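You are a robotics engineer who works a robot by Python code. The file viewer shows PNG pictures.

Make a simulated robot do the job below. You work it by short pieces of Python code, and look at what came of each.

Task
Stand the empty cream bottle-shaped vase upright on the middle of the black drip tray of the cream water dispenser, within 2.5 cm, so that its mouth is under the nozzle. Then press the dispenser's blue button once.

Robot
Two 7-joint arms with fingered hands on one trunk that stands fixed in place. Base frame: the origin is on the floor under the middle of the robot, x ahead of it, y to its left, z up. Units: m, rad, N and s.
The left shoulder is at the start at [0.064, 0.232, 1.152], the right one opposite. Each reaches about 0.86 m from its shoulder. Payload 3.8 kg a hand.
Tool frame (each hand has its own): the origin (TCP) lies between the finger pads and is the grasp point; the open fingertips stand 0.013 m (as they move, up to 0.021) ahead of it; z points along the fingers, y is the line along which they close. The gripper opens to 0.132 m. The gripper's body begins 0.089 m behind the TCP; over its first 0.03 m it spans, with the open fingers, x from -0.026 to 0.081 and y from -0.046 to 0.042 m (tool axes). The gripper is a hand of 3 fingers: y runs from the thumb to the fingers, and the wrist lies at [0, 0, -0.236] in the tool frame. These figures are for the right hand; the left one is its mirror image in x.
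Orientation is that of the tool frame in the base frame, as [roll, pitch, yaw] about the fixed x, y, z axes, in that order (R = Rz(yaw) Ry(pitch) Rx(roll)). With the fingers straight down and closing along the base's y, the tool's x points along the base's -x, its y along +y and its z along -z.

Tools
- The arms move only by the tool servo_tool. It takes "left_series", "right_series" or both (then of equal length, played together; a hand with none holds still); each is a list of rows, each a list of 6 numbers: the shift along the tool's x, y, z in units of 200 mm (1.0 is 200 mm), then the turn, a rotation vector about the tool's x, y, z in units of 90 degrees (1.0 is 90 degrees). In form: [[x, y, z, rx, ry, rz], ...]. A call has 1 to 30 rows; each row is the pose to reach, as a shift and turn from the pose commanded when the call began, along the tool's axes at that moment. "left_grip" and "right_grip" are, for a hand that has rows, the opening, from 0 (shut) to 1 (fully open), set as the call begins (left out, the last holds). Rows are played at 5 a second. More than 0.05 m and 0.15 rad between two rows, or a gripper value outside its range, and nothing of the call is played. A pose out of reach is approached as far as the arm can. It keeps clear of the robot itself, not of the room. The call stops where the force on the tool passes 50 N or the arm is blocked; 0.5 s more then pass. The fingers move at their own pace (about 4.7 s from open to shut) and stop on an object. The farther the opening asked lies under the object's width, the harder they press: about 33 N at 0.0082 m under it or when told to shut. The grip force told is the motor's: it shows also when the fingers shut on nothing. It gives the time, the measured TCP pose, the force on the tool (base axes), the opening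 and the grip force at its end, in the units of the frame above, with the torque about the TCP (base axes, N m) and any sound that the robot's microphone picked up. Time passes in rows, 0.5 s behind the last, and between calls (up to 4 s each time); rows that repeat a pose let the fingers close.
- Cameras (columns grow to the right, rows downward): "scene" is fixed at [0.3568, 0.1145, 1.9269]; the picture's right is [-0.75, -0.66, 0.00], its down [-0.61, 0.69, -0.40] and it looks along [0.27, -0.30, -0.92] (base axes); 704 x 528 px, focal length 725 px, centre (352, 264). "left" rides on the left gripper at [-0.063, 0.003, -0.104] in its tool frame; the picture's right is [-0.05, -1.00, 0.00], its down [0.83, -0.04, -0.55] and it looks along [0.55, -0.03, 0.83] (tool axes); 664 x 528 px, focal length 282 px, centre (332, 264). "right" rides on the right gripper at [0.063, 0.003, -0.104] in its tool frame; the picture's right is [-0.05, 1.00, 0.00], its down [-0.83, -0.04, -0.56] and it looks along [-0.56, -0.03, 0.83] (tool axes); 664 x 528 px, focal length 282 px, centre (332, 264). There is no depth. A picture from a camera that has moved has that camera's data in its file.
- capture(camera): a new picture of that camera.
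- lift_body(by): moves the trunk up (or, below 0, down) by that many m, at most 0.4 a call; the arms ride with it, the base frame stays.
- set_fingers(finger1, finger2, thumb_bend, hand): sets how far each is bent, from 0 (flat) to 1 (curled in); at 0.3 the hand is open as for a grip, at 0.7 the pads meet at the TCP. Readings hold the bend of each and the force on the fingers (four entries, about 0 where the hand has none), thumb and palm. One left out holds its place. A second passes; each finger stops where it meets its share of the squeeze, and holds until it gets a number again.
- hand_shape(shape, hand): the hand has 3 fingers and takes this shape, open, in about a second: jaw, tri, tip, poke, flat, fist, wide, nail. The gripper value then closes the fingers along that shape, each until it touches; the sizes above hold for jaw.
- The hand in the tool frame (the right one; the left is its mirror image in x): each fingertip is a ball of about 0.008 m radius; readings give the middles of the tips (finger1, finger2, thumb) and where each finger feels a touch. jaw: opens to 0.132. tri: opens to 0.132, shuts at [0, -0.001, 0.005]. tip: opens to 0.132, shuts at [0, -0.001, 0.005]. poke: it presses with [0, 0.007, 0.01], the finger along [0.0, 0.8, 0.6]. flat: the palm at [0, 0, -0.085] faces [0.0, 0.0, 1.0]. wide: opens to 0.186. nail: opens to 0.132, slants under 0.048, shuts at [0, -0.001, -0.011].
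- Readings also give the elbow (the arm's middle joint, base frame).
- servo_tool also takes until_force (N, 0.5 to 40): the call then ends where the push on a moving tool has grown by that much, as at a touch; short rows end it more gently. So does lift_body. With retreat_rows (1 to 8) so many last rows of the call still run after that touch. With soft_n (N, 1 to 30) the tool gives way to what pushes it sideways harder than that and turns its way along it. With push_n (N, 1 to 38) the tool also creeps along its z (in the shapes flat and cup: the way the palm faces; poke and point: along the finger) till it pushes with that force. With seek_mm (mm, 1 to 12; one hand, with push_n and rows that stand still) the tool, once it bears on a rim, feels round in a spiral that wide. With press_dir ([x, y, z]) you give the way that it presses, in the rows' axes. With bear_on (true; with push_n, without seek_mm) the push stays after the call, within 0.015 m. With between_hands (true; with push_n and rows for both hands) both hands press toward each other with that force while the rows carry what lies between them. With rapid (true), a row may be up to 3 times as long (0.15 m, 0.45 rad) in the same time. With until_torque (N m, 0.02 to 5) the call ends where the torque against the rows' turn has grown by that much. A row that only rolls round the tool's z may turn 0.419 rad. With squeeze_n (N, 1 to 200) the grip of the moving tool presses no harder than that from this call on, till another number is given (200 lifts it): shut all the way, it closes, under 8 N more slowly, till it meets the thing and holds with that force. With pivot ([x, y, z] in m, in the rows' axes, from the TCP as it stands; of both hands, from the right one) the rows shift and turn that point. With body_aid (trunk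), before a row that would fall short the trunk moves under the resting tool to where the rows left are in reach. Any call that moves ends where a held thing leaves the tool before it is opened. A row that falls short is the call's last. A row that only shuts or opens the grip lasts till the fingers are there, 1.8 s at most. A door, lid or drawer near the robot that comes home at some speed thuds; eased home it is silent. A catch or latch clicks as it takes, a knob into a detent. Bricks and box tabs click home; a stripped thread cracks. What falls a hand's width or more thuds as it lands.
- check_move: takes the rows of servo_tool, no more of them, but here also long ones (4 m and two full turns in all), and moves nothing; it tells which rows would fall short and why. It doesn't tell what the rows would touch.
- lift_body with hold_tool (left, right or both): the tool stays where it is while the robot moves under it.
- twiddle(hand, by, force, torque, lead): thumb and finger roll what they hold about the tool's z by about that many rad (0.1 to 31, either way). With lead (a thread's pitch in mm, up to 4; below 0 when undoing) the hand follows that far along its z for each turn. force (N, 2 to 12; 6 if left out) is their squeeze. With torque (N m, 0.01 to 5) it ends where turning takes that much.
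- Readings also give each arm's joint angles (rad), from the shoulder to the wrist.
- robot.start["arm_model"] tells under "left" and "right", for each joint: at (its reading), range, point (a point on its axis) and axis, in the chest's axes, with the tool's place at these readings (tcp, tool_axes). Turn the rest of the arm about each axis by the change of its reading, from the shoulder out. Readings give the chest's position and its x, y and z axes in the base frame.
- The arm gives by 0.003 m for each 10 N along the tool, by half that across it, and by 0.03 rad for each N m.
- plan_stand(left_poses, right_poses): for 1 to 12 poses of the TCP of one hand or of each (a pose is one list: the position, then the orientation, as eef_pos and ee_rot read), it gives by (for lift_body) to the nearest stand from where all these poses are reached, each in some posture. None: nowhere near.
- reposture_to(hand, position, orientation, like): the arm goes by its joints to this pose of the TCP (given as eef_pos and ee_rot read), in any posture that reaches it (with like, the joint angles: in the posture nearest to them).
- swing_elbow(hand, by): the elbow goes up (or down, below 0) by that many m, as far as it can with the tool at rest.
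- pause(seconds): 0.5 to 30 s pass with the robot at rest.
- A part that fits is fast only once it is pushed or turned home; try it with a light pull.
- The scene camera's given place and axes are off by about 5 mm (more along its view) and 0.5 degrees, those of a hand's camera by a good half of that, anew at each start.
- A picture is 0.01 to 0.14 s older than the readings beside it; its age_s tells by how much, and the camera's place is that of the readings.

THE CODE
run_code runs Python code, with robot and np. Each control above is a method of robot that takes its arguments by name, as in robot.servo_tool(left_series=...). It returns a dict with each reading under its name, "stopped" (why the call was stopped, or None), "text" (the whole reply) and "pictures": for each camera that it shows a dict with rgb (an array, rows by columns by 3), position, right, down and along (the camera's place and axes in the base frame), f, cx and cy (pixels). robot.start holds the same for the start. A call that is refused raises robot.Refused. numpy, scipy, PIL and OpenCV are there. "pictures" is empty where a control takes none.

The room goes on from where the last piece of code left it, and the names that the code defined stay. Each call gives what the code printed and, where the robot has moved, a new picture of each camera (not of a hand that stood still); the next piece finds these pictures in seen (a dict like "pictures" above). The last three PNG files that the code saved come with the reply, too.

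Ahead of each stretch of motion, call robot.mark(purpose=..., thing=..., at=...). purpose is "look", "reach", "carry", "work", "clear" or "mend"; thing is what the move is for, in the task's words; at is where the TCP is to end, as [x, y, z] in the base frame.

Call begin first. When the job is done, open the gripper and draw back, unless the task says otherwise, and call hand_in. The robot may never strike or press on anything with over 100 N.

Request:
begin()

```text
The code runs in /workdir/runs/start0.
t: 0.0
left_eef_pos: [0.302, 0.0365, 1.2826]
left_ee_rot: [-3.14, 0.001, -3.141]
left_ft_force: [0.7, -0.1, -0.5]
left_wrist_torque: [0.0, 0.03, 0.02]
left_grip_width: 0.132
left_grasp_force: 0.1
left_shape: jaw
left_bend: [0.3, 0.3, 0.3]
left_finger forces: [0.1, 0.0, 0.0, 0.0, 0.0, 0.0]
left_fingertips: [[-0.0117, 0.0735, 0.0053], [0.0122, 0.0733, 0.005], [-0.0006, -0.0754, 0.0036]]
left_joint angles: [2.587, 0.853, -1.061, 1.585, -0.773, 2.007, 0.04]
left_elbow: [0.2906, 0.2964, 1.3721]
right_eef_pos: [0.3788, -0.2227, 1.2963]
right_ee_rot: [-3.141, -0.001, 3.141]
right_ft_force: [-0.1, 0.0, 0.7]
right_wrist_torque: [-0.01, 0.0, -0.03]
right_grip_width: 0.1321
right_grasp_force: 0.2
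right_shape: jaw
right_bend: [0.3, 0.3, 0.3]
right_finger forces: [0.1, 0.1, 0.1, 0.0, 0.1, 0.0]
right_fingertips: [[0.0115, 0.0742, 0.0046], [-0.0117, 0.0743, 0.0046], [0.0003, -0.0747, 0.004]]
right_joint angles: [2.911, 1.272, -1.778, 1.503, 2.374, -2.011, -0.684]
right_elbow: [0.198, -0.4108, 1.3877]
trunk travel left (down, up): [-0.426, 0.056]
chest position: [0.0225, -0.0011, 1.1286]
chest axes: [[0.9402, 0.0, -0.3406], [0.0, 1.0, 0.0], [0.3406, 0.0, 0.9402]]
at 0 s; pictures: scene, right, left
```

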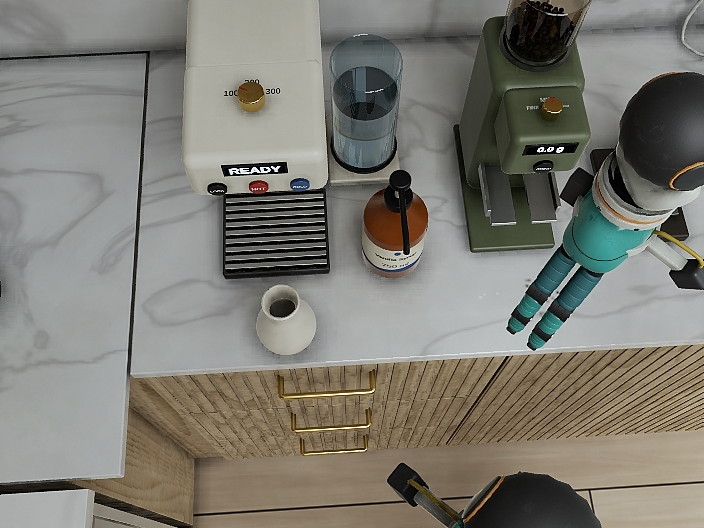

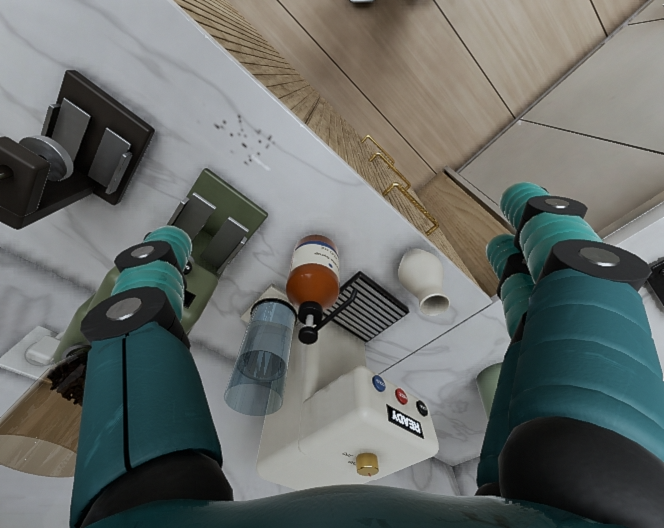

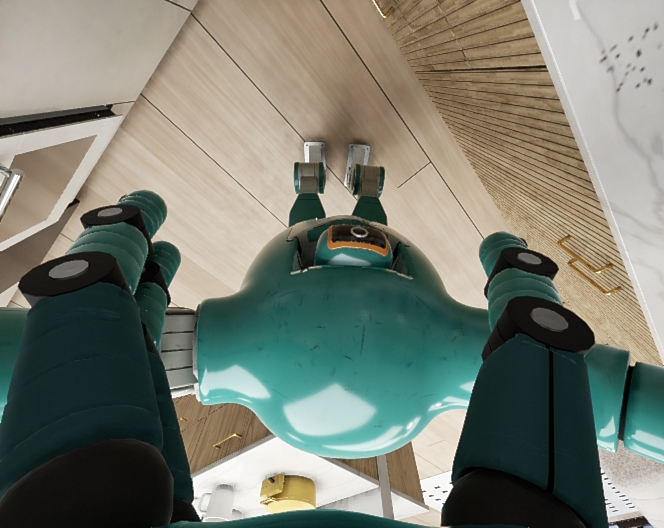

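```python
from PIL import Image
import cv2
P=robot.start['pictures']
for k,v in P.items():
    print(k,{a:(np.round(b,4).tolist() if a!='rgb' else b.shape) for a,b in v.items()})
print(robot.start.keys())
print(robot.start['arm_model'])
def crop(p,box,s,name):
    im=Image.fromarray(p['rgb']).crop(box)
    im=im.resize((im.width*s,im.height*s),Image.BICUBIC); im.save(name)
crop(P['scene'],(160,130,440,380),4,'a.png')
crop(P['right'],(240,220,480,500),4,'b.png')
```

```text
scene {'position': [0.3568, 0.1145, 1.9269], 'right': [-0.7495, -0.662, 0.0], 'down': [-0.6064, 0.6866, -0.401], 'along': [0.2654, -0.3005, -0.9161], 'f': 725.3, 'cx': 352.0, 'cy': 264.0, 'age_s': 0.123, 'rgb': (528, 704, 3)}
right {'position': [0.3166, -0.2187, 1.4005], 'right': [0.0542, 0.9985, 0.0014], 'down': [0.8304, -0.0459, 0.5553], 'along': [0.5545, -0.029, -0.8317], 'f': 282.3, 'cx': 332.0, 'cy': 264.0, 'age_s': 0.107, 'rgb': (528, 664, 3)}
left {'position': [0.3641, 0.0402, 1.3862], 'right': [0.0534, -0.9986, 0.0006], 'down': [-0.8302, -0.044, 0.5557], 'along': [-0.5548, -0.0301, -0.8314], 'f': 282.3, 'cx': 332.0, 'cy': 264.0, 'age_s': 0.129, 'rgb': (528, 664, 3)}
dict_keys(['stopped', 'text', 't', 'left_eef_pos', 'left_ee_rot', 'left_ft_force', 'left_wrist_torque', 'left_grip_width', 'left_grasp_force', 'left_shape', 'left_bend', 'left_finger forces', 'left_fingertips', 'left_joint angles', 'left_elbow', 'right_eef_pos', 'right_ee_rot', 'right_ft_force', 'right_wrist_torque', 'right_grip_width', 'right_grasp_force', 'right_shape', 'right_bend', 'right_finger forces', 'right_fingertips', 'right_joint angles', 'right_elbow', 'trunk travel left (down, up)', 'chest position', 'chest axes', 'pictures', 'arm_model'])
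{'left': {'at': [2.58675, 0.85347, -1.06168, 1.58424, -0.77231, 2.00783, 0.04102], 'range': [[-1.15192, 2.96706], [-0.40143, 2.56563], [-2.56563, 2.56563], [0.03491, 2.51327], [-2.86234, 2.86234], [-2.00713, 2.00713], [-3.00197, 3.00197]], 'point': [[0.02, 0.1739, 0.0], [0.0307, 0.2318, 0.0361], [0.0741, 0.2597, 0.1179], [0.1701, 0.2981, 0.3206], [0.1663, 0.2202, 0.3827], [0.1302, 0.0371, 0.461], [0.1489, 0.037, 0.4093]], 'axis': [[0.0, -0.9553, -0.2955], [-0.85, -0.1557, 0.5033], [-0.4481, -0.2885, -0.8461], [0.8772, -0.3246, -0.3539], [0.1785, 0.9046, -0.3871], [0.9394, -0.0396, 0.3407], [-0.3409, 0.0018, 0.9401]], 'slides': [False, False, False, False, False, False, False], 'tcp': [0.2108, 0.0367, 0.2388], 'tool_axes': [[-0.9401, -0.0014, -0.3409], [-0.0007, 1.0, -0.0021], [0.3409, -0.0018, -0.9401]]}, 'right': {'at': [2.91156, 1.272, -1.77832, 1.5022, 2.37347, -2.0101, -0.68347], 'range': [[-1.15192, 2.96706], [-0.40143, 2.56563], [-2.56563, 2.56563], [0.03491, 2.51327], [-2.86234, 2.86234], [-2.00713, 2.00713], [-3.00197, 3.00197]], 'point': [[0.02, -0.1739, 0.0], [0.0247, -0.231, 0.0385], [0.0371, -0.2917, 0.1128], [0.0775, -0.4111, 0.3023], [0.1179, -0.3644, 0.3805], [0.1974, -0.2225, 0.501], [0.2161, -0.2225, 0.4493]], 'axis': [[0.0, -0.9553, 0.2955], [0.9737, -0.0674, -0.2178], [0.1285, -0.627, 0.7684], [-0.914, 0.2258, 0.3371], [0.3927, 0.7009, 0.5954], [0.7282, -0.6324, 0.2642], [0.3414, 0.0004, -0.9399]], 'slides': [False, False, False, False, False, False, False], 'tcp': [0.278, -0.2224, 0.2789], 'tool_axes': [[-0.9399, 0.0012, -0.3414], [0.001, 1.0, 0.0008], [0.3414, 0.0004, -0.9399]]}}
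at 0 s; pictures: a.png, b.png
```

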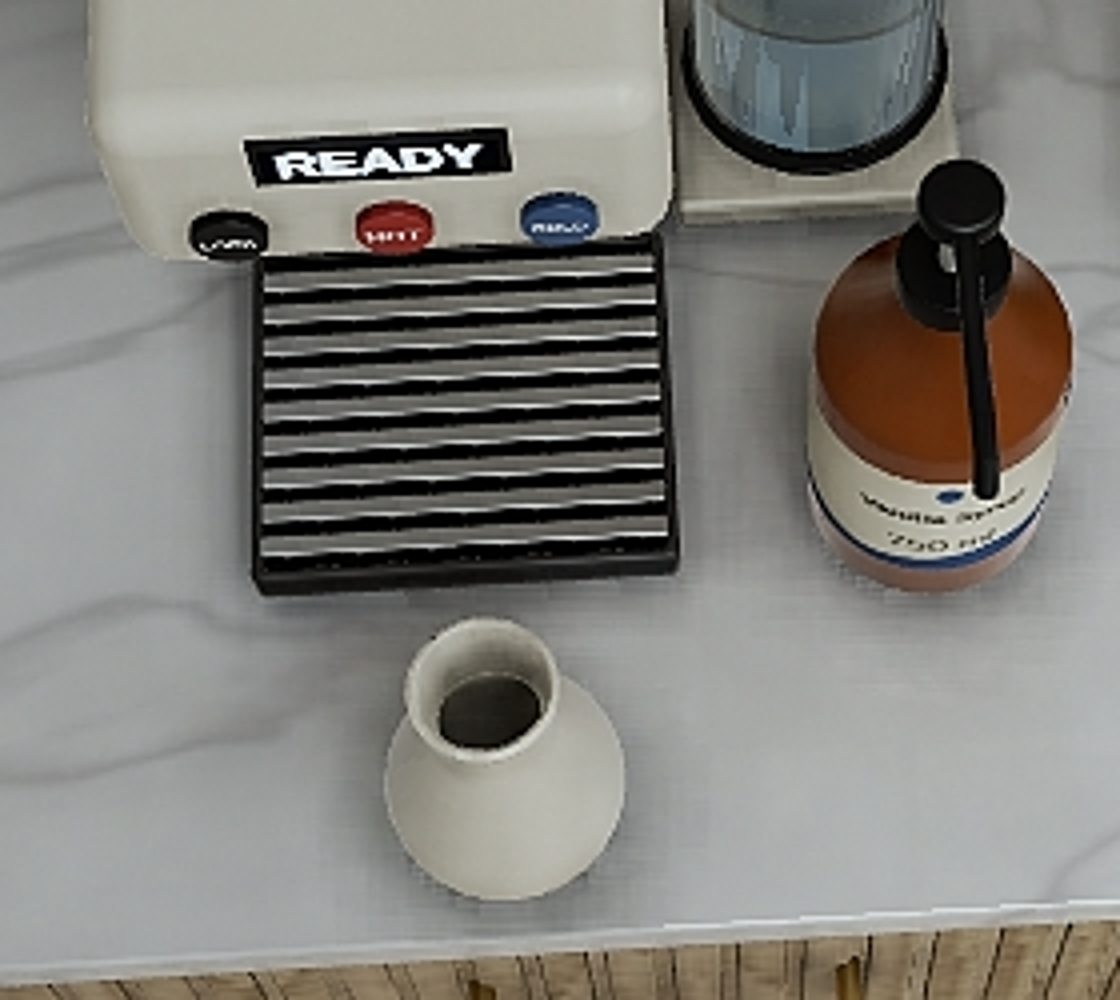

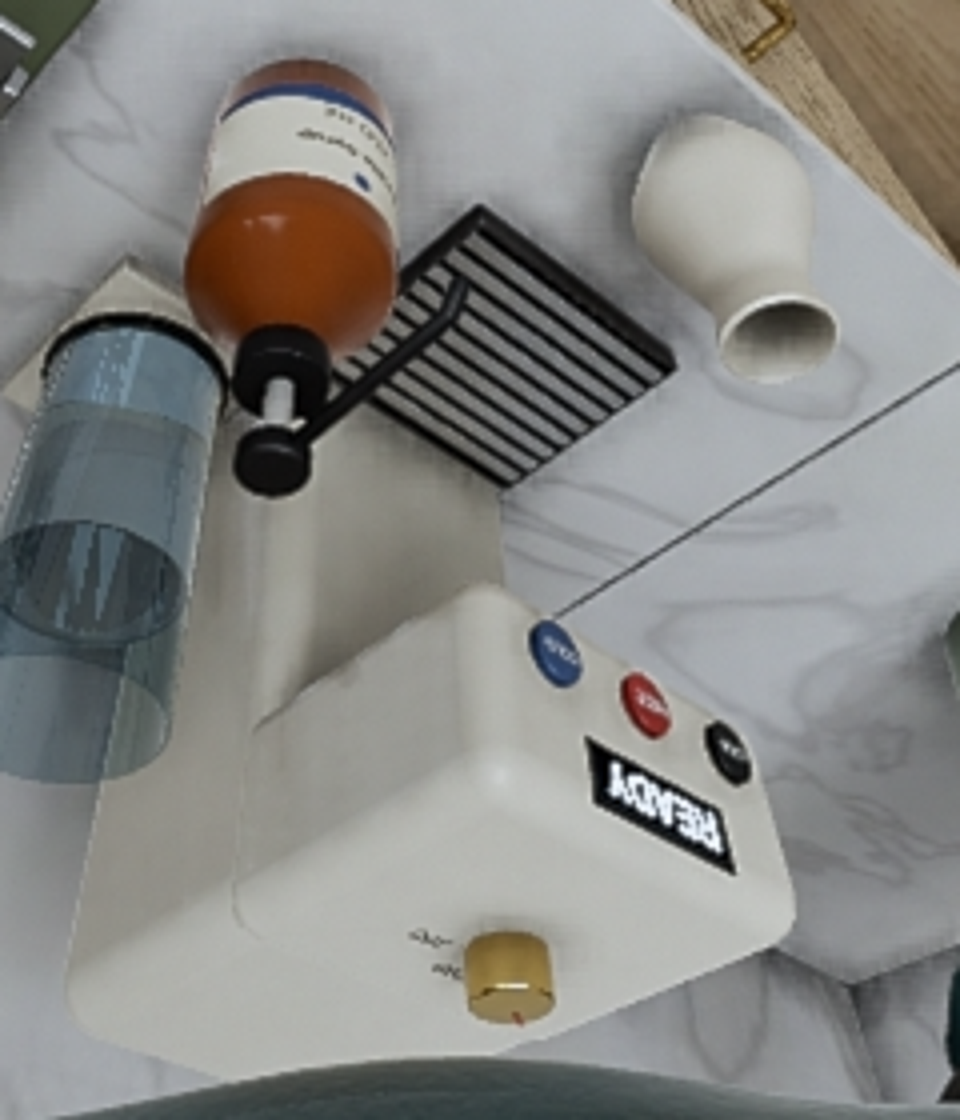

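```python
def ray(p,u,v):
    d=np.array(p['along'])+np.array(p['right'])*(u-p['cx'])/p['f']+np.array(p['down'])*(v-p['cy'])/p['f']
    return np.array(p['position']),d/np.linalg.norm(d)
def tri(*rs):
    A=np.zeros((3,3));b=np.zeros(3)
    for o,d in rs:
        M=np.eye(3)-np.outer(d,d);A+=M;b+=M@o
    x=np.linalg.solve(A,b)
    return x,[np.linalg.norm(np.cross(x-o,d)) for o,d in rs]
def onz(p,u,v,z):
    o,d=ray(p,u,v);return o+d*(z-o[2])/d[2]
def proj(p,x):
    r=np.array(x)-np.array(p['position']);z=r@np.array(p['along'])
    return np.array([p['cx']+p['f']*(r@np.array(p['right']))/z,p['cy']+p['f']*(r@np.array(p['down']))/z])
S0,R0=P['scene'],P['right']
s=lambda x,y:ray(S0,160+x/4,130+y/4)
r=lambda x,y:ray(R0,240+x/4,220+y/4)
for n,a,b in [('blue',(560,224),(559,652)),('red',(394,232),(649,704)),('black',(229,240),(732,752)),('trayFR',(677,552),(481,209)),('trayFL',(253,573),(676,367)),('mouth',(482,689),(778,338)),('dispBR',(513,172),(586,736)),('dispTR',(509,127),(595,803)),('dispTL',(244,140),(736,876)),('dispBL',(256,187),(722,812)),('pump',(961,197),(271,466)),('tankbase',(965,185),(131,260))]:
    x,e=tri(s(*a),r(*b));print(n,x.round(4),np.round(e,4))
x,e=tri(ray(S0,250.5,93),r(512,1003));print('knob',x,e)
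crop(P['scene'],(0,0,704,528),2,'a.png')
crop(P['right'],(380,230,470,330),10,'b.png')
crop(P['scene'],(240,270,335,370),10,'c.png')
```

```text
blue [ 0.6945 -0.1714  1.1557] [0.003 0.003]
red [ 0.7302 -0.1359  1.1556] [0.0032 0.0032]
black [ 0.7652 -0.1004  1.1561] [0.0035 0.0035]
trayFR [ 0.664  -0.182   0.9238] [0.0063 0.0063]
trayFL [ 0.7763 -0.0706  0.9283] [0.0051 0.0051]
mouth [ 0.6409 -0.0689  1.0526] [0.0032 0.0032]
dispBR [ 0.7056 -0.1652  1.1813] [0.0032 0.0032]
dispTR [ 0.7058 -0.1662  1.2045] [0.0035 0.0035]
dispTL [ 0.7601 -0.1126  1.2042] [0.0036 0.0036]
dispBL [ 0.7588 -0.1114  1.1818] [0.0029 0.0029]
pump [ 0.6174 -0.271   1.1313] [0.0032 0.0032]
tankbase [ 0.6845 -0.371   0.9272] [0.0079 0.0079]
knob [ 0.78994286 -0.19532023  1.23058493] [np.float64(0.0033600780508568763), np.float64(0.0033600780508568177)]
at 0 s; pictures: a.png, b.png, c.png
```

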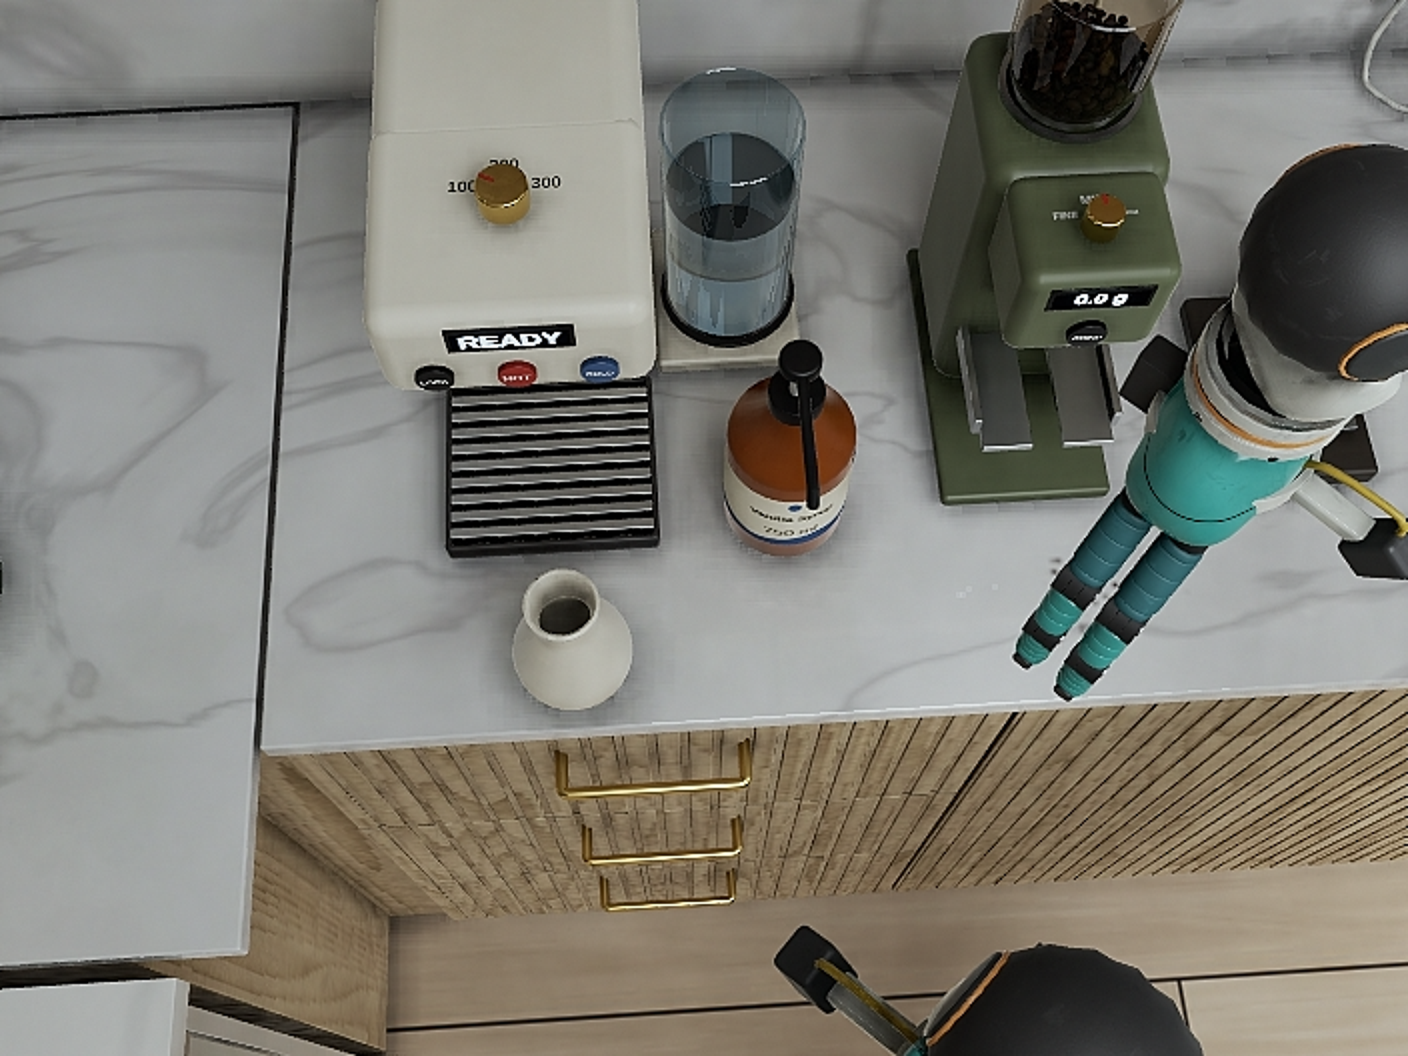

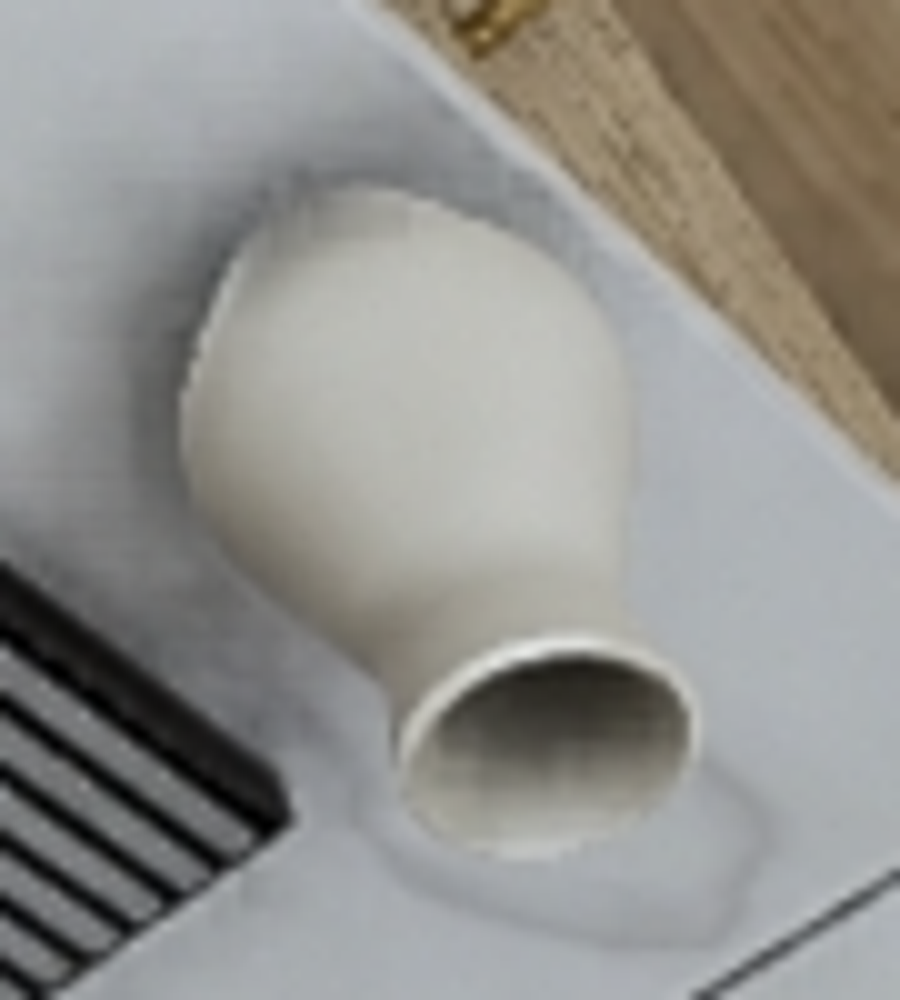

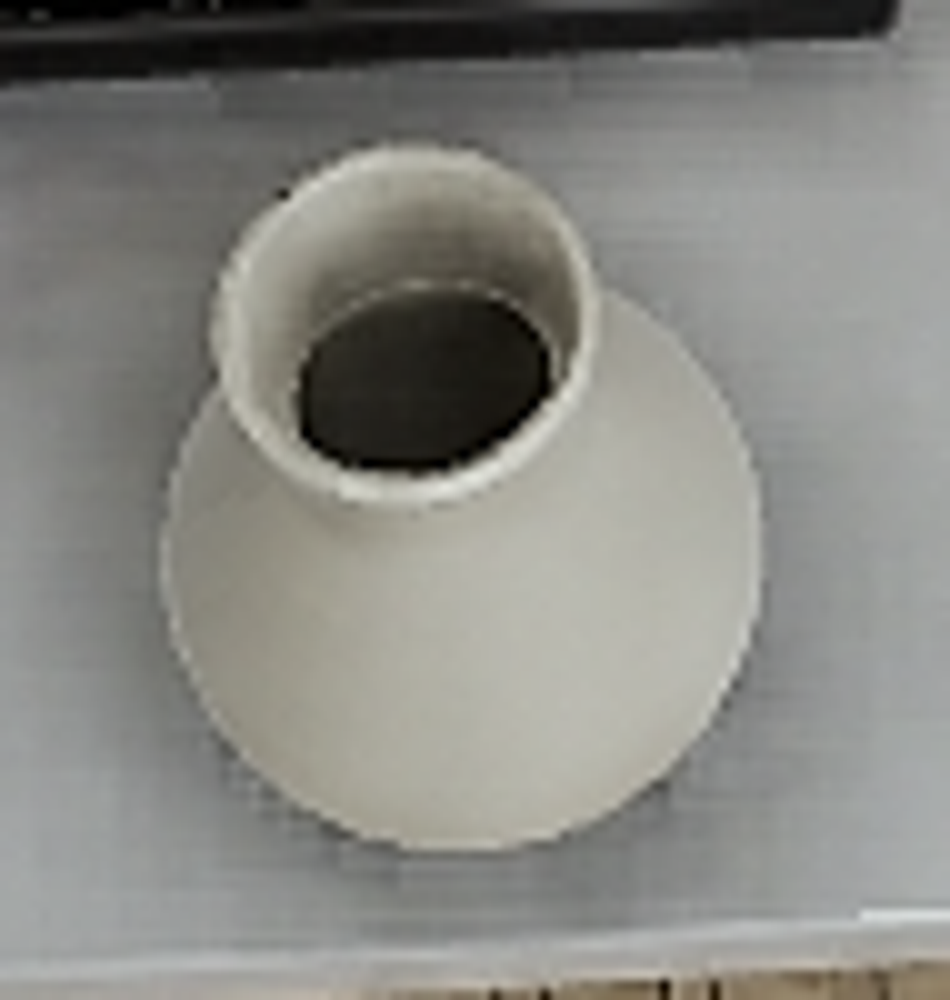

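```python
from scipy.spatial.transform import Rotation as Ro, Slerp
from PIL import ImageDraw
n=np.array([1,-1,0])/2**.5; l=np.array([1,1,0])/2**.5; Z=np.array([0,0,1.])
nl=lambda x:np.round([x@n,x@l,x[2]],4)
for nm,(x,y) in dict(FR=(481,209),FL=(676,367),BL=(505,488)).items():
    print(nm,nl(onz(R0,240+x/4,220+y/4,0.926)))
for nm,(x,y) in dict(FR=(677,552),FL=(253,573),edge1=(0,970),edge2=(1100,903)).items():
    print(nm,nl(onz(S0,160+x/4,130+y/4,0.926 if nm[0]=='F' else .91)))
print('vase',nl(np.array([0.6409,-0.0689,1.0526])),'blue',nl(np.array([0.6945,-0.1714,1.1557])),'red',nl(np.array([0.7302,-0.1359,1.1556])),'pump',nl(np.array([0.6174,-0.271,1.1313])))
print('spout tip',nl(tri(s(987,495),r(458,285))[0]))
def overlay(p,box,sc,curves,name):
    im=Image.fromarray(p['rgb']).crop(box); im=im.resize((im.width*sc,im.height*sc),Image.BICUBIC)
    d=ImageDraw.Draw(im)
    for c in curves:
        d.line([tuple((proj(p,x)-np.array(box[:2]))*sc) for x in c],fill=(255,0,0),width=1)
    im.save(name)
def circ(c,z,rad): return [np.array([c[0]+rad*np.cos(a),c[1]+rad*np.sin(a),z]) for a in np.linspace(0,2*np.pi,49)]
c=[0.6409,-0.0689]
cs=[circ(c,1.0526,.025),circ(c,1.025,.02),circ(c,.962,.042),circ(c,.91,.027)]
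overlay(R0,(380,230,470,330),10,cs,'b.png');overlay(S0,(240,270,335,370),10,cs,'c.png')
def Rtool(yaw,tilt):
    z=np.array([np.cos(yaw)*np.cos(tilt),np.sin(yaw)*np.cos(tilt),-np.sin(tilt)])
    y=np.array([-np.sin(yaw),np.cos(yaw),0]);return np.c_[np.cross(y,z),y,z]
def rows_from(p0,R0_,poses):
    return [np.r_[R0_.T@(p-p0)/0.2,Ro.from_matrix(R0_.T@R).as_rotvec()/(np.pi/2)].tolist() for p,R in poses]
pL=np.array(robot.start['left_eef_pos']);RL=Ro.from_euler('xyz',robot.start['left_ee_rot']).as_matrix()
Rg=Rtool(-np.pi/4,np.radians(15))
g=np.array([.641,-.069,.962])
poses=[(g-0.12*Rg[:,2],Rg),(g,Rg),(g+Z*.035,Rg),(0.67*n+0.42*l+Z*.995,Rg)]
print(robot.check_move(left_series=rows_from(pL,RL,poses))['text'])
print(robot.plan_stand(left_poses=[list(p)+list(Ro.from_matrix(R).as_euler('xyz')) for p,R in poses])['text'])
```

```text
FR [0.5903 0.3383 0.926 ]
FL [0.5943 0.4994 0.926 ]
BL [0.7303 0.4997 0.926 ]
FR [0.6041 0.3407 0.926 ]
FL [0.6054 0.4996 0.926 ]
edge1 [0.4628 0.5915 0.91  ]
edge2 [0.4631 0.1946 0.91  ]
vase [0.5019 0.4045 1.0526] blue [0.6123 0.3699 1.1557] red [0.6124 0.4202 1.1556] pump [0.6282 0.2449 1.1313]
spout tip [0.5314 0.2441 1.1201]
every row is in reach
left fingertips at the last pose, as now bent (base frame): [[0.829, -0.129, 1.004], [0.824, -0.125, 0.981], [0.721, -0.232, 0.993]]
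by: -0.1
at 0 s; pictures: scene, b.png, c.png
```

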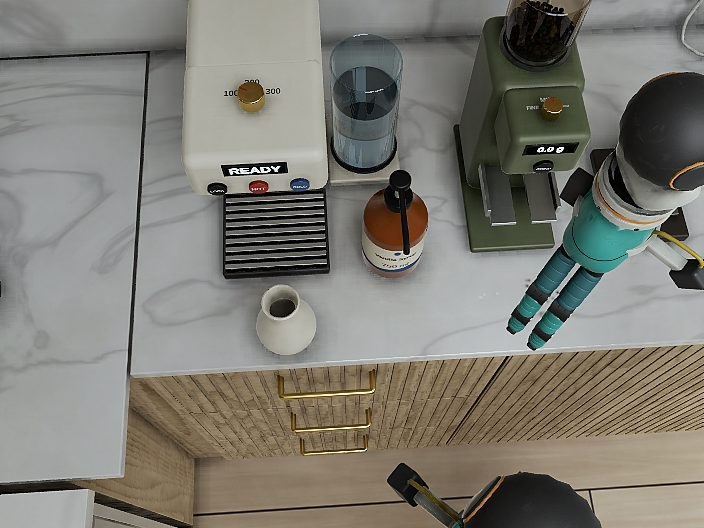

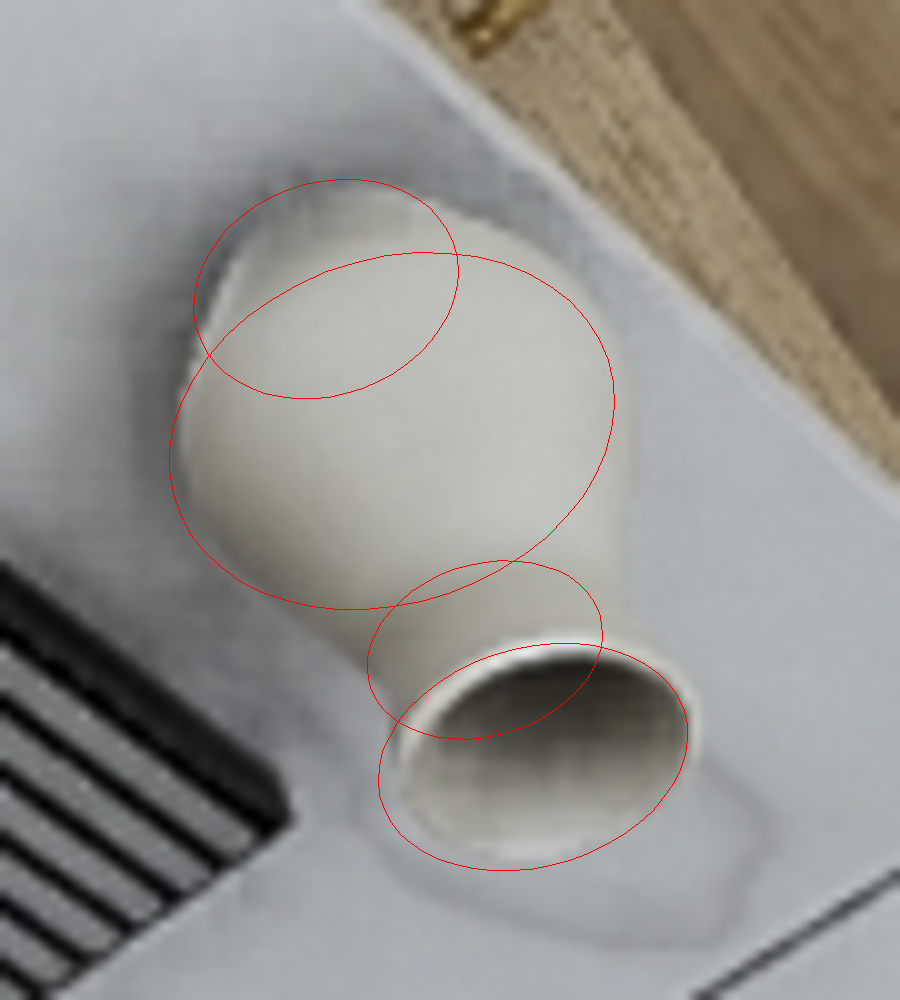

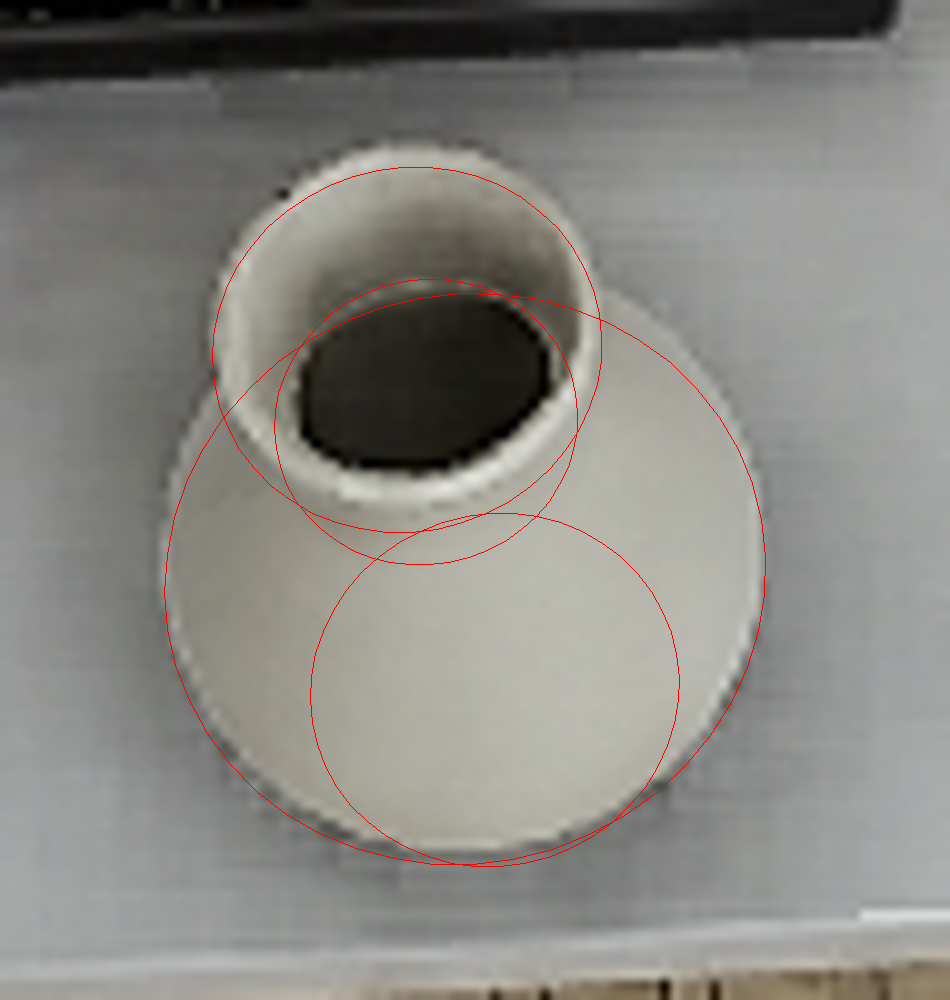

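```python
def path(p0,R0_,way,N=None,vmax=0.04,wmax=0.12):
    # way: list of (p,R); Bezier through control points, eased
    pts=[p0]+[w[0] for w in way]; R1=way[-1][1]
    sl=Slerp([0,1],Ro.from_matrix([R0_,R1]))
    def bez(t):
        q=[np.array(x) for x in pts]
        while len(q)>1:q=[a*(1-t)+b*t for a,b in zip(q,q[1:])]
        return q[0]
    for M in ([N] if N else range(2,31)):
        ts=[(1-np.cos(np.pi*i/M))/2 for i in range(M+1)]
        ps=[(bez(t),sl(min(t,1)).as_matrix()) for t in ts]
        ok=all(np.linalg.norm(a[0]-b[0])<vmax and Ro.from_matrix(a[1].T@b[1]).magnitude()<wmax for a,b in zip(ps,ps[1:]))
        if ok:break
    return ps[1:]
cmd=[pL,RL]
def show(o):
    print('stopped',o['stopped'],'t',o['t'])
    for k in o:
        if k.startswith('left_') or 'sound' in k:print(k,o[k])
    print('nl',nl(np.array(o['left_eef_pos'])))
def meas(o): return [np.array(o['left_eef_pos']),Ro.from_euler('xyz',o['left_ee_rot']).as_matrix()]
def go(ps,**kw):
    global cmd
    o=robot.servo_tool(left_series=rows_from(cmd[0],cmd[1],ps),**kw)
    cmd=list(ps[-1]) if not o['stopped'] else meas(o)
    show(o);return o
pre=g-0.11*Rg[:,2]
ps=path(pL,RL,[(pre-0.07*Rg[:,2]+Z*.04,Rg),(pre,Rg)])
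print(len(ps))
extra=[(g,Rg),(g+Z*.035,Rg),(0.68*n+0.42*l+Z*.995,Rg),(0.68*n+0.42*l+Z*.97,Rg),(0.54*n+0.42*l+Z*1.0,Rg),(0.55*n+0.37*l+Z*1.156,Rtool(-np.pi/4,0)),(0.615*n+0.37*l+Z*1.156,Rtool(-np.pi/4,0))]
t=robot.check_move(left_series=rows_from(pL,RL,ps[1::2]+[ps[-1]]+extra))['text'];print(t)
if t.startswith('every row is in reach'):
    robot.mark(purpose='reach',thing='cream bottle-shaped vase',at=g.tolist())
    o=go(ps,left_grip=1.0)
```

```text
20
every row is in reach
left fingertips at the last pose, as now bent (base frame): [[0.753, -0.124, 1.167], [0.753, -0.124, 1.143], [0.647, -0.229, 1.155]]
stopped None t 4.5
left_eef_pos [0.567, 0.0068, 0.9872]
left_ee_rot [-3.131, 1.311, 2.37]
left_ft_force [-0.4, 0.1, 0.8]
left_wrist_torque [-0.01, -0.03, 0.0]
left_grip_width 0.132
left_grasp_force 0.2
left_shape jaw
left_bend [0.3, 0.3, 0.3]
left_finger forces [0.0, 0.1, 0.0, 0.1, 0.0, 0.0]
left_fingertips [[-0.0117, 0.0735, 0.0053], [0.0122, 0.0733, 0.005], [-0.0006, -0.0754, 0.0036]]
left_joint angles [1.265, 1.042, -1.002, 2.121, -2.866, 0.599, -0.483]
left_elbow [0.2979, 0.4481, 1.0462]
nl [0.3961 0.4057 0.9872]
at 4 s; pictures: scene, left
```

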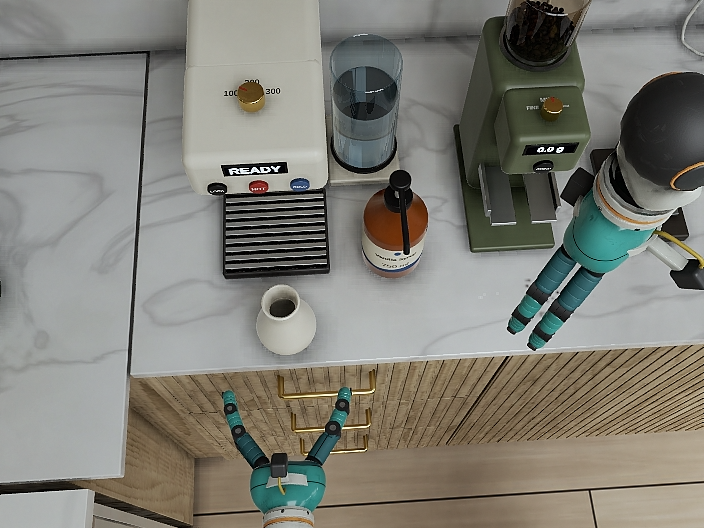

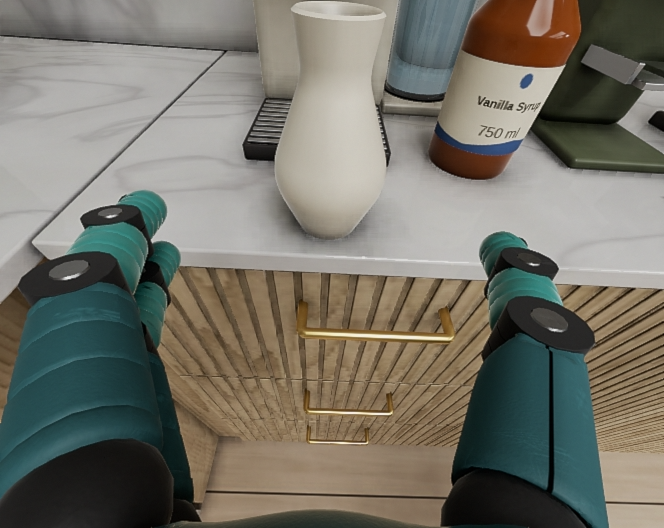

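```python
L1,S1=seen['left'],seen['scene'];o1=o
print({a:np.round(b,4).tolist() for a,b in L1.items() if a!='rgb'})
overlay(L1,(220,0,460,260),4,cs,'a.png')
p,R=meas(o)
tips=[p+R@np.array(t) for t in o['left_fingertips']]
overlay(S1,(200,360,380,480),6,[circ(t,t[2],.008) for t in tips],'b.png')
pR=np.array(o['right_eef_pos']);RR=Ro.from_euler('xyz',o['right_ee_rot']).as_matrix()
overlay(S1,(480,290,580,370),8,[circ(t,t[2],.008) for t in [pR+RR@np.array(t) for t in o['right_fingertips']]],'c.png')
print(cmd[0],p)
```

```text
{'position': [0.5069, 0.0709, 1.077], 'right': [-0.6932, -0.7189, 0.0525], 'down': [-0.5648, 0.4964, -0.6592], 'along': [0.4478, -0.4866, -0.7501], 'f': 282.3, 'cx': 332.0, 'cy': 264.0, 'age_s': 0.108}
[0.5658686  0.0061314  0.99047009] [0.567  0.0068 0.9872]
at 4 s; pictures: a.png, b.png, c.png
```

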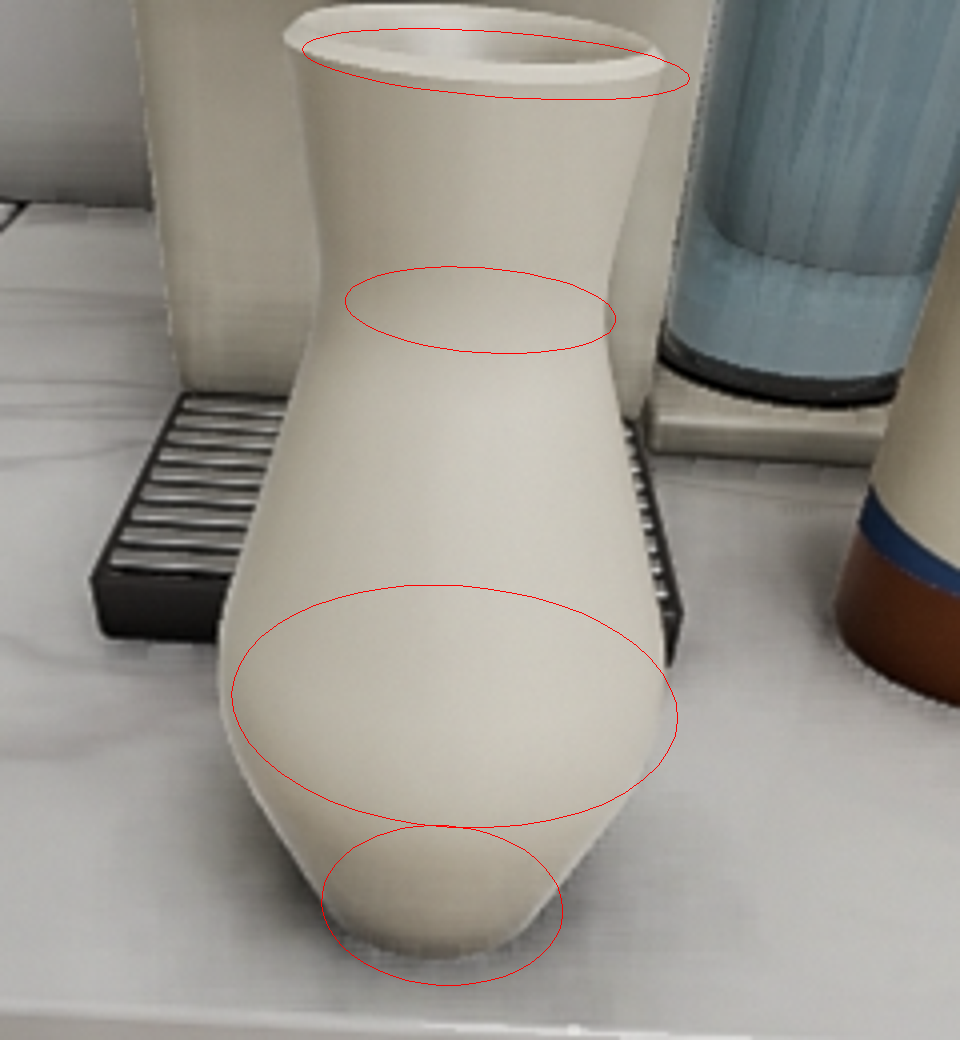

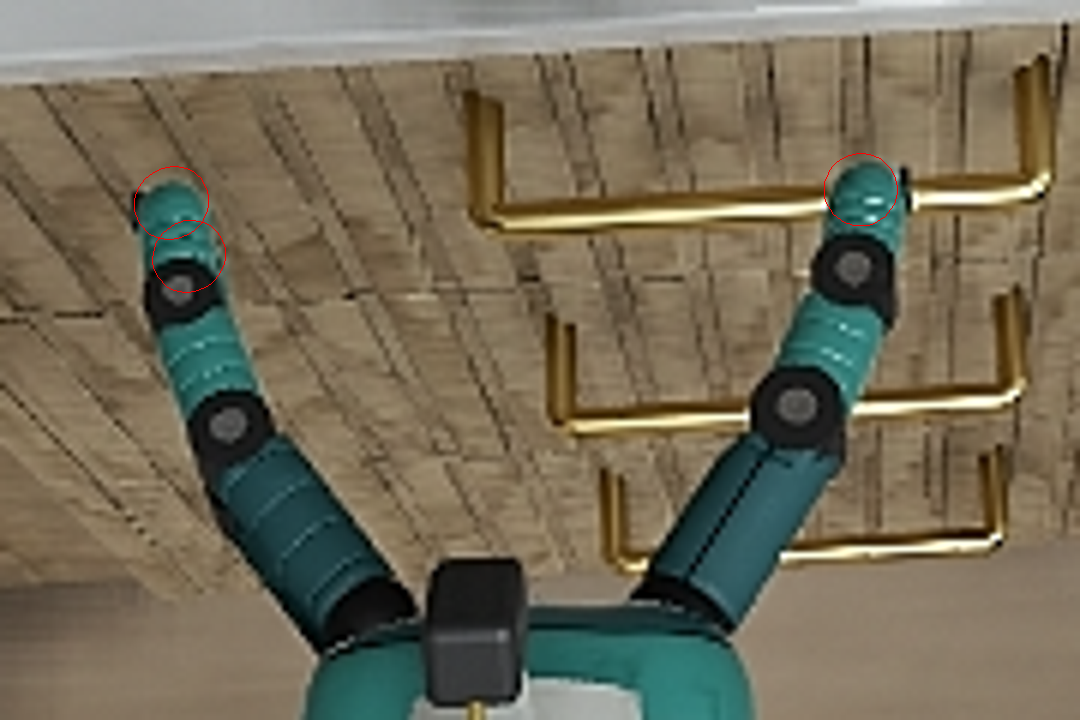

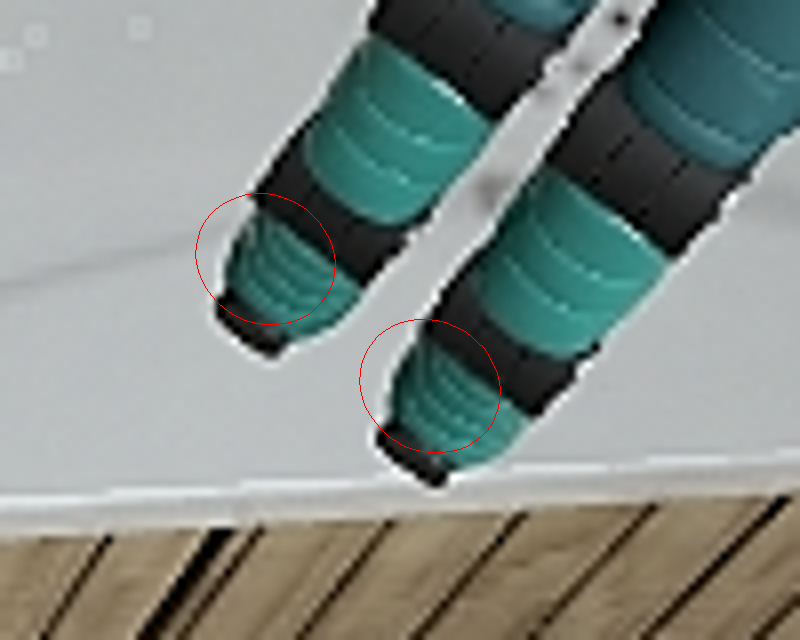

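```python
from scipy.optimize import least_squares
sp=lambda x,y:('S',160+x/4,130+y/4)
rp=lambda x,y:('R',240+x/4,220+y/4)
lp=lambda x,y:('L1',220+x/4,y/4)
cams={'S':S0,'R':R0,'L1':L1}
obs={'blue':[sp(560,224),rp(559,652)],'red':[sp(394,232),rp(649,704)],'black':[sp(229,240),rp(732,752)],
'FR':[sp(677,552),rp(481,213),lp(682,610)],'FL':[sp(253,573),rp(676,367),lp(91,578)],'BL':[rp(505,488),lp(182,393)],
'mouth':[('S',280.7,302.4),('R',434.9,304.7),lp(474,43)],
'dBR':[sp(513,172),rp(586,736)],'dTR':[sp(509,127),rp(595,803)],'dTL':[sp(244,140),rp(736,876)],'dBL':[sp(256,187),rp(722,812)],'pump':[sp(961,197),rp(271,466)],
'dot':[sp(950,497),rp(363,182),('L1',526.5,81)],'corner':[('S',131,374.5),('L1',32,241)],'back':[('S',148.5,52),('L1',225,51)],
'grind':[('S',471.5,249),('R',268,213),('L1',573,158)]}
known=[(tips[0],('S',200+172/6,360+218/6)),(tips[2],('S',200+866/6,360+198/6))]
def adj(p,v):
    A=np.c_[p['right'],p['down'],p['along']];B=A@Ro.from_rotvec(v[3:]).as_matrix()
    q=dict(p);q['position']=np.array(p['position'])+A@v[:3];q['right'],q['down'],q['along']=B.T;return q
def BA():
    names=list(obs)
    x0=np.r_[np.zeros(18),np.concatenate([tri(*[ray(cams[c],u,v) for c,u,v in obs[k]])[0] for k in names])]
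    idx={'S':0,'R':6,'L':12}
    def f(x):
        C={k:adj(p,x[idx[k[0]]:idx[k[0]]+6]) for k,p in cams.items()}
        res=[x[:18]/np.r_[.004,.004,.007,[.007]*3,[.0025]*3,[.004]*3,[.0025]*3,[.004]*3]]
        for i,k in enumerate(names):
            for c,u,v in obs[k]:res.append((proj(C[c],x[18+3*i:21+3*i])-[u,v])/.7)
        for X,(c,u,v) in known:res.append((proj(C[c],X)-[u,v])/1.2)
        return np.concatenate(res)
    so=least_squares(f,x0,loss='soft_l1');x=so.x
    print(so.cost,x[:18].round(4).reshape(3,6))
    X={k:x[18+3*i:21+3*i] for i,k in enumerate(names)}
    for k in names:print(k,nl(X[k]))
    return X,{k:x[i:i+6] for k,i in idx.items()}
X,cal=BA()
c=X['mouth'];zc=X['corner'][2]
cs=[circ(c,c[2],.0245),circ(c,.965,.042),circ(c,.955,.041),circ(c,.975,.0405),circ(c,zc,.022)]
overlay(adj(L1,cal['L']),(220,0,460,260),4,cs,'a.png')
```

```text
10.90799330279353 [[-0.0004 -0.0018  0.0019 -0.0009 -0.0006  0.    ]
 [-0.0022  0.0033  0.0009 -0.0076 -0.0054 -0.0007]
 [ 0.0015 -0.0012  0.0005  0.0004  0.0011  0.0018]]
blue [0.6151 0.3697 1.1589]
red [0.6154 0.4199 1.1588]
black [0.6152 0.4696 1.1592]
FR [0.602  0.3411 0.9318]
FL [0.6041 0.4998 0.9302]
BL [0.7388 0.4988 0.9311]
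mouth [0.506  0.4056 1.0544]
dBR [0.6185 0.3818 1.1845]
dTR [0.6193 0.3811 1.2076]
dTL [0.6199 0.4572 1.2073]
dBL [0.6182 0.4573 1.185 ]
pump [0.6304 0.2451 1.1353]
dot [0.5838 0.245  1.0099]
corner [0.4626 0.6321 0.9144]
back [1.0385 0.6363 0.9153]
grind [0.6218 0.1249 0.9278]
at 4 s; pictures: a.png
```

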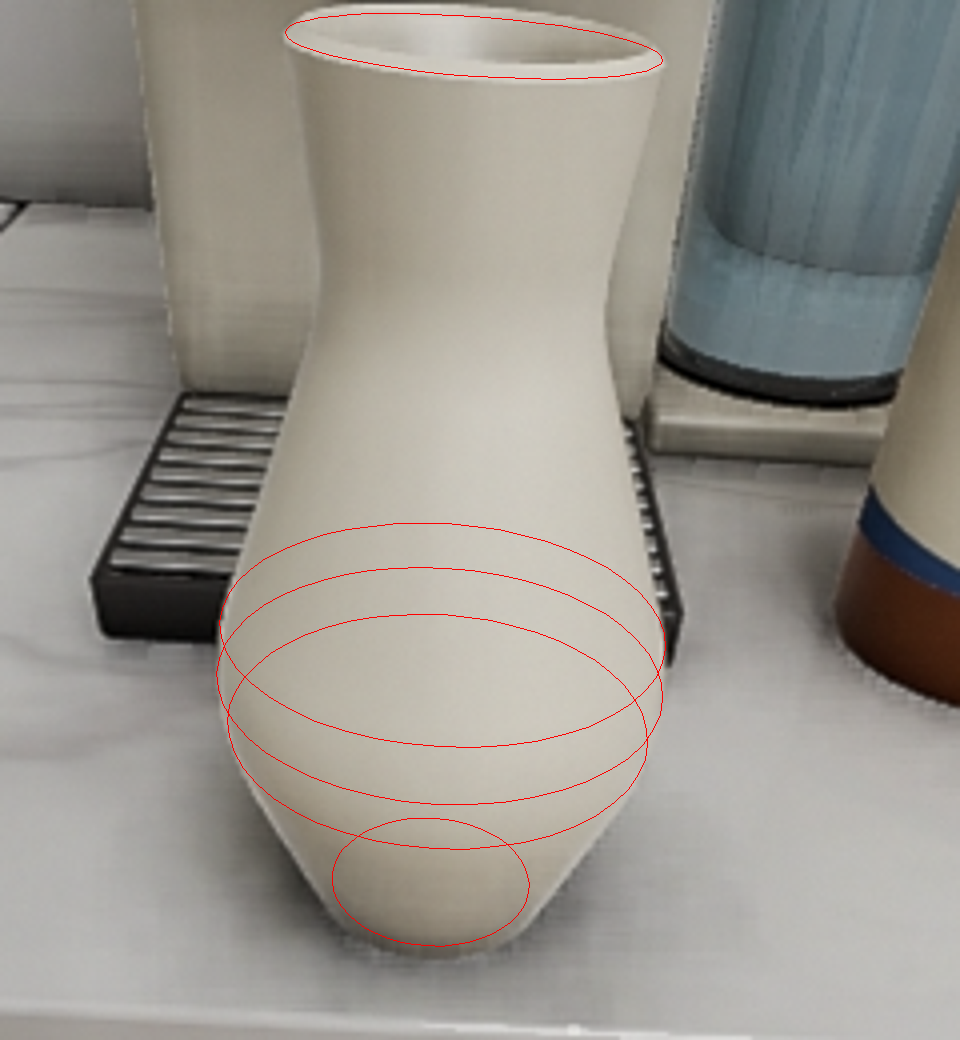

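```python
W=lambda a,b,z:a*n+b*l+z*Z
g=W(.508,.405,.964)
robot.mark(purpose='reach',thing='cream bottle-shaped vase',at=g.tolist())
o=go(path(*cmd,[(g,Rg)],N=8))
crop(robot.capture(camera='scene')['pictures']['scene'],(200,260,380,440),5,'a.png')
```

```text
stopped None t 6.6
left_eef_pos [0.6462, -0.0729, 0.9624]
left_ee_rot [-3.128, 1.311, 2.374]
left_ft_force [-0.2, -0.5, 0.0]
left_wrist_torque [0.01, 0.0, -0.02]
left_grip_width 0.132
left_grasp_force 0.1
left_shape jaw
left_bend [0.3, 0.3, 0.3]
left_finger forces [0.0, 0.0, 0.0, 0.0, 0.1, 0.0]
left_fingertips [[-0.0117, 0.0735, 0.0053], [0.0122, 0.0733, 0.005], [-0.0006, -0.0754, 0.0036]]
left_joint angles [1.299, 0.667, -0.923, 1.686, -2.74, 0.545, -0.813]
left_elbow [0.3399, 0.3476, 0.9918]
nl [0.5085 0.4054 0.9624]
at 7 s; pictures: scene, left, a.png
```

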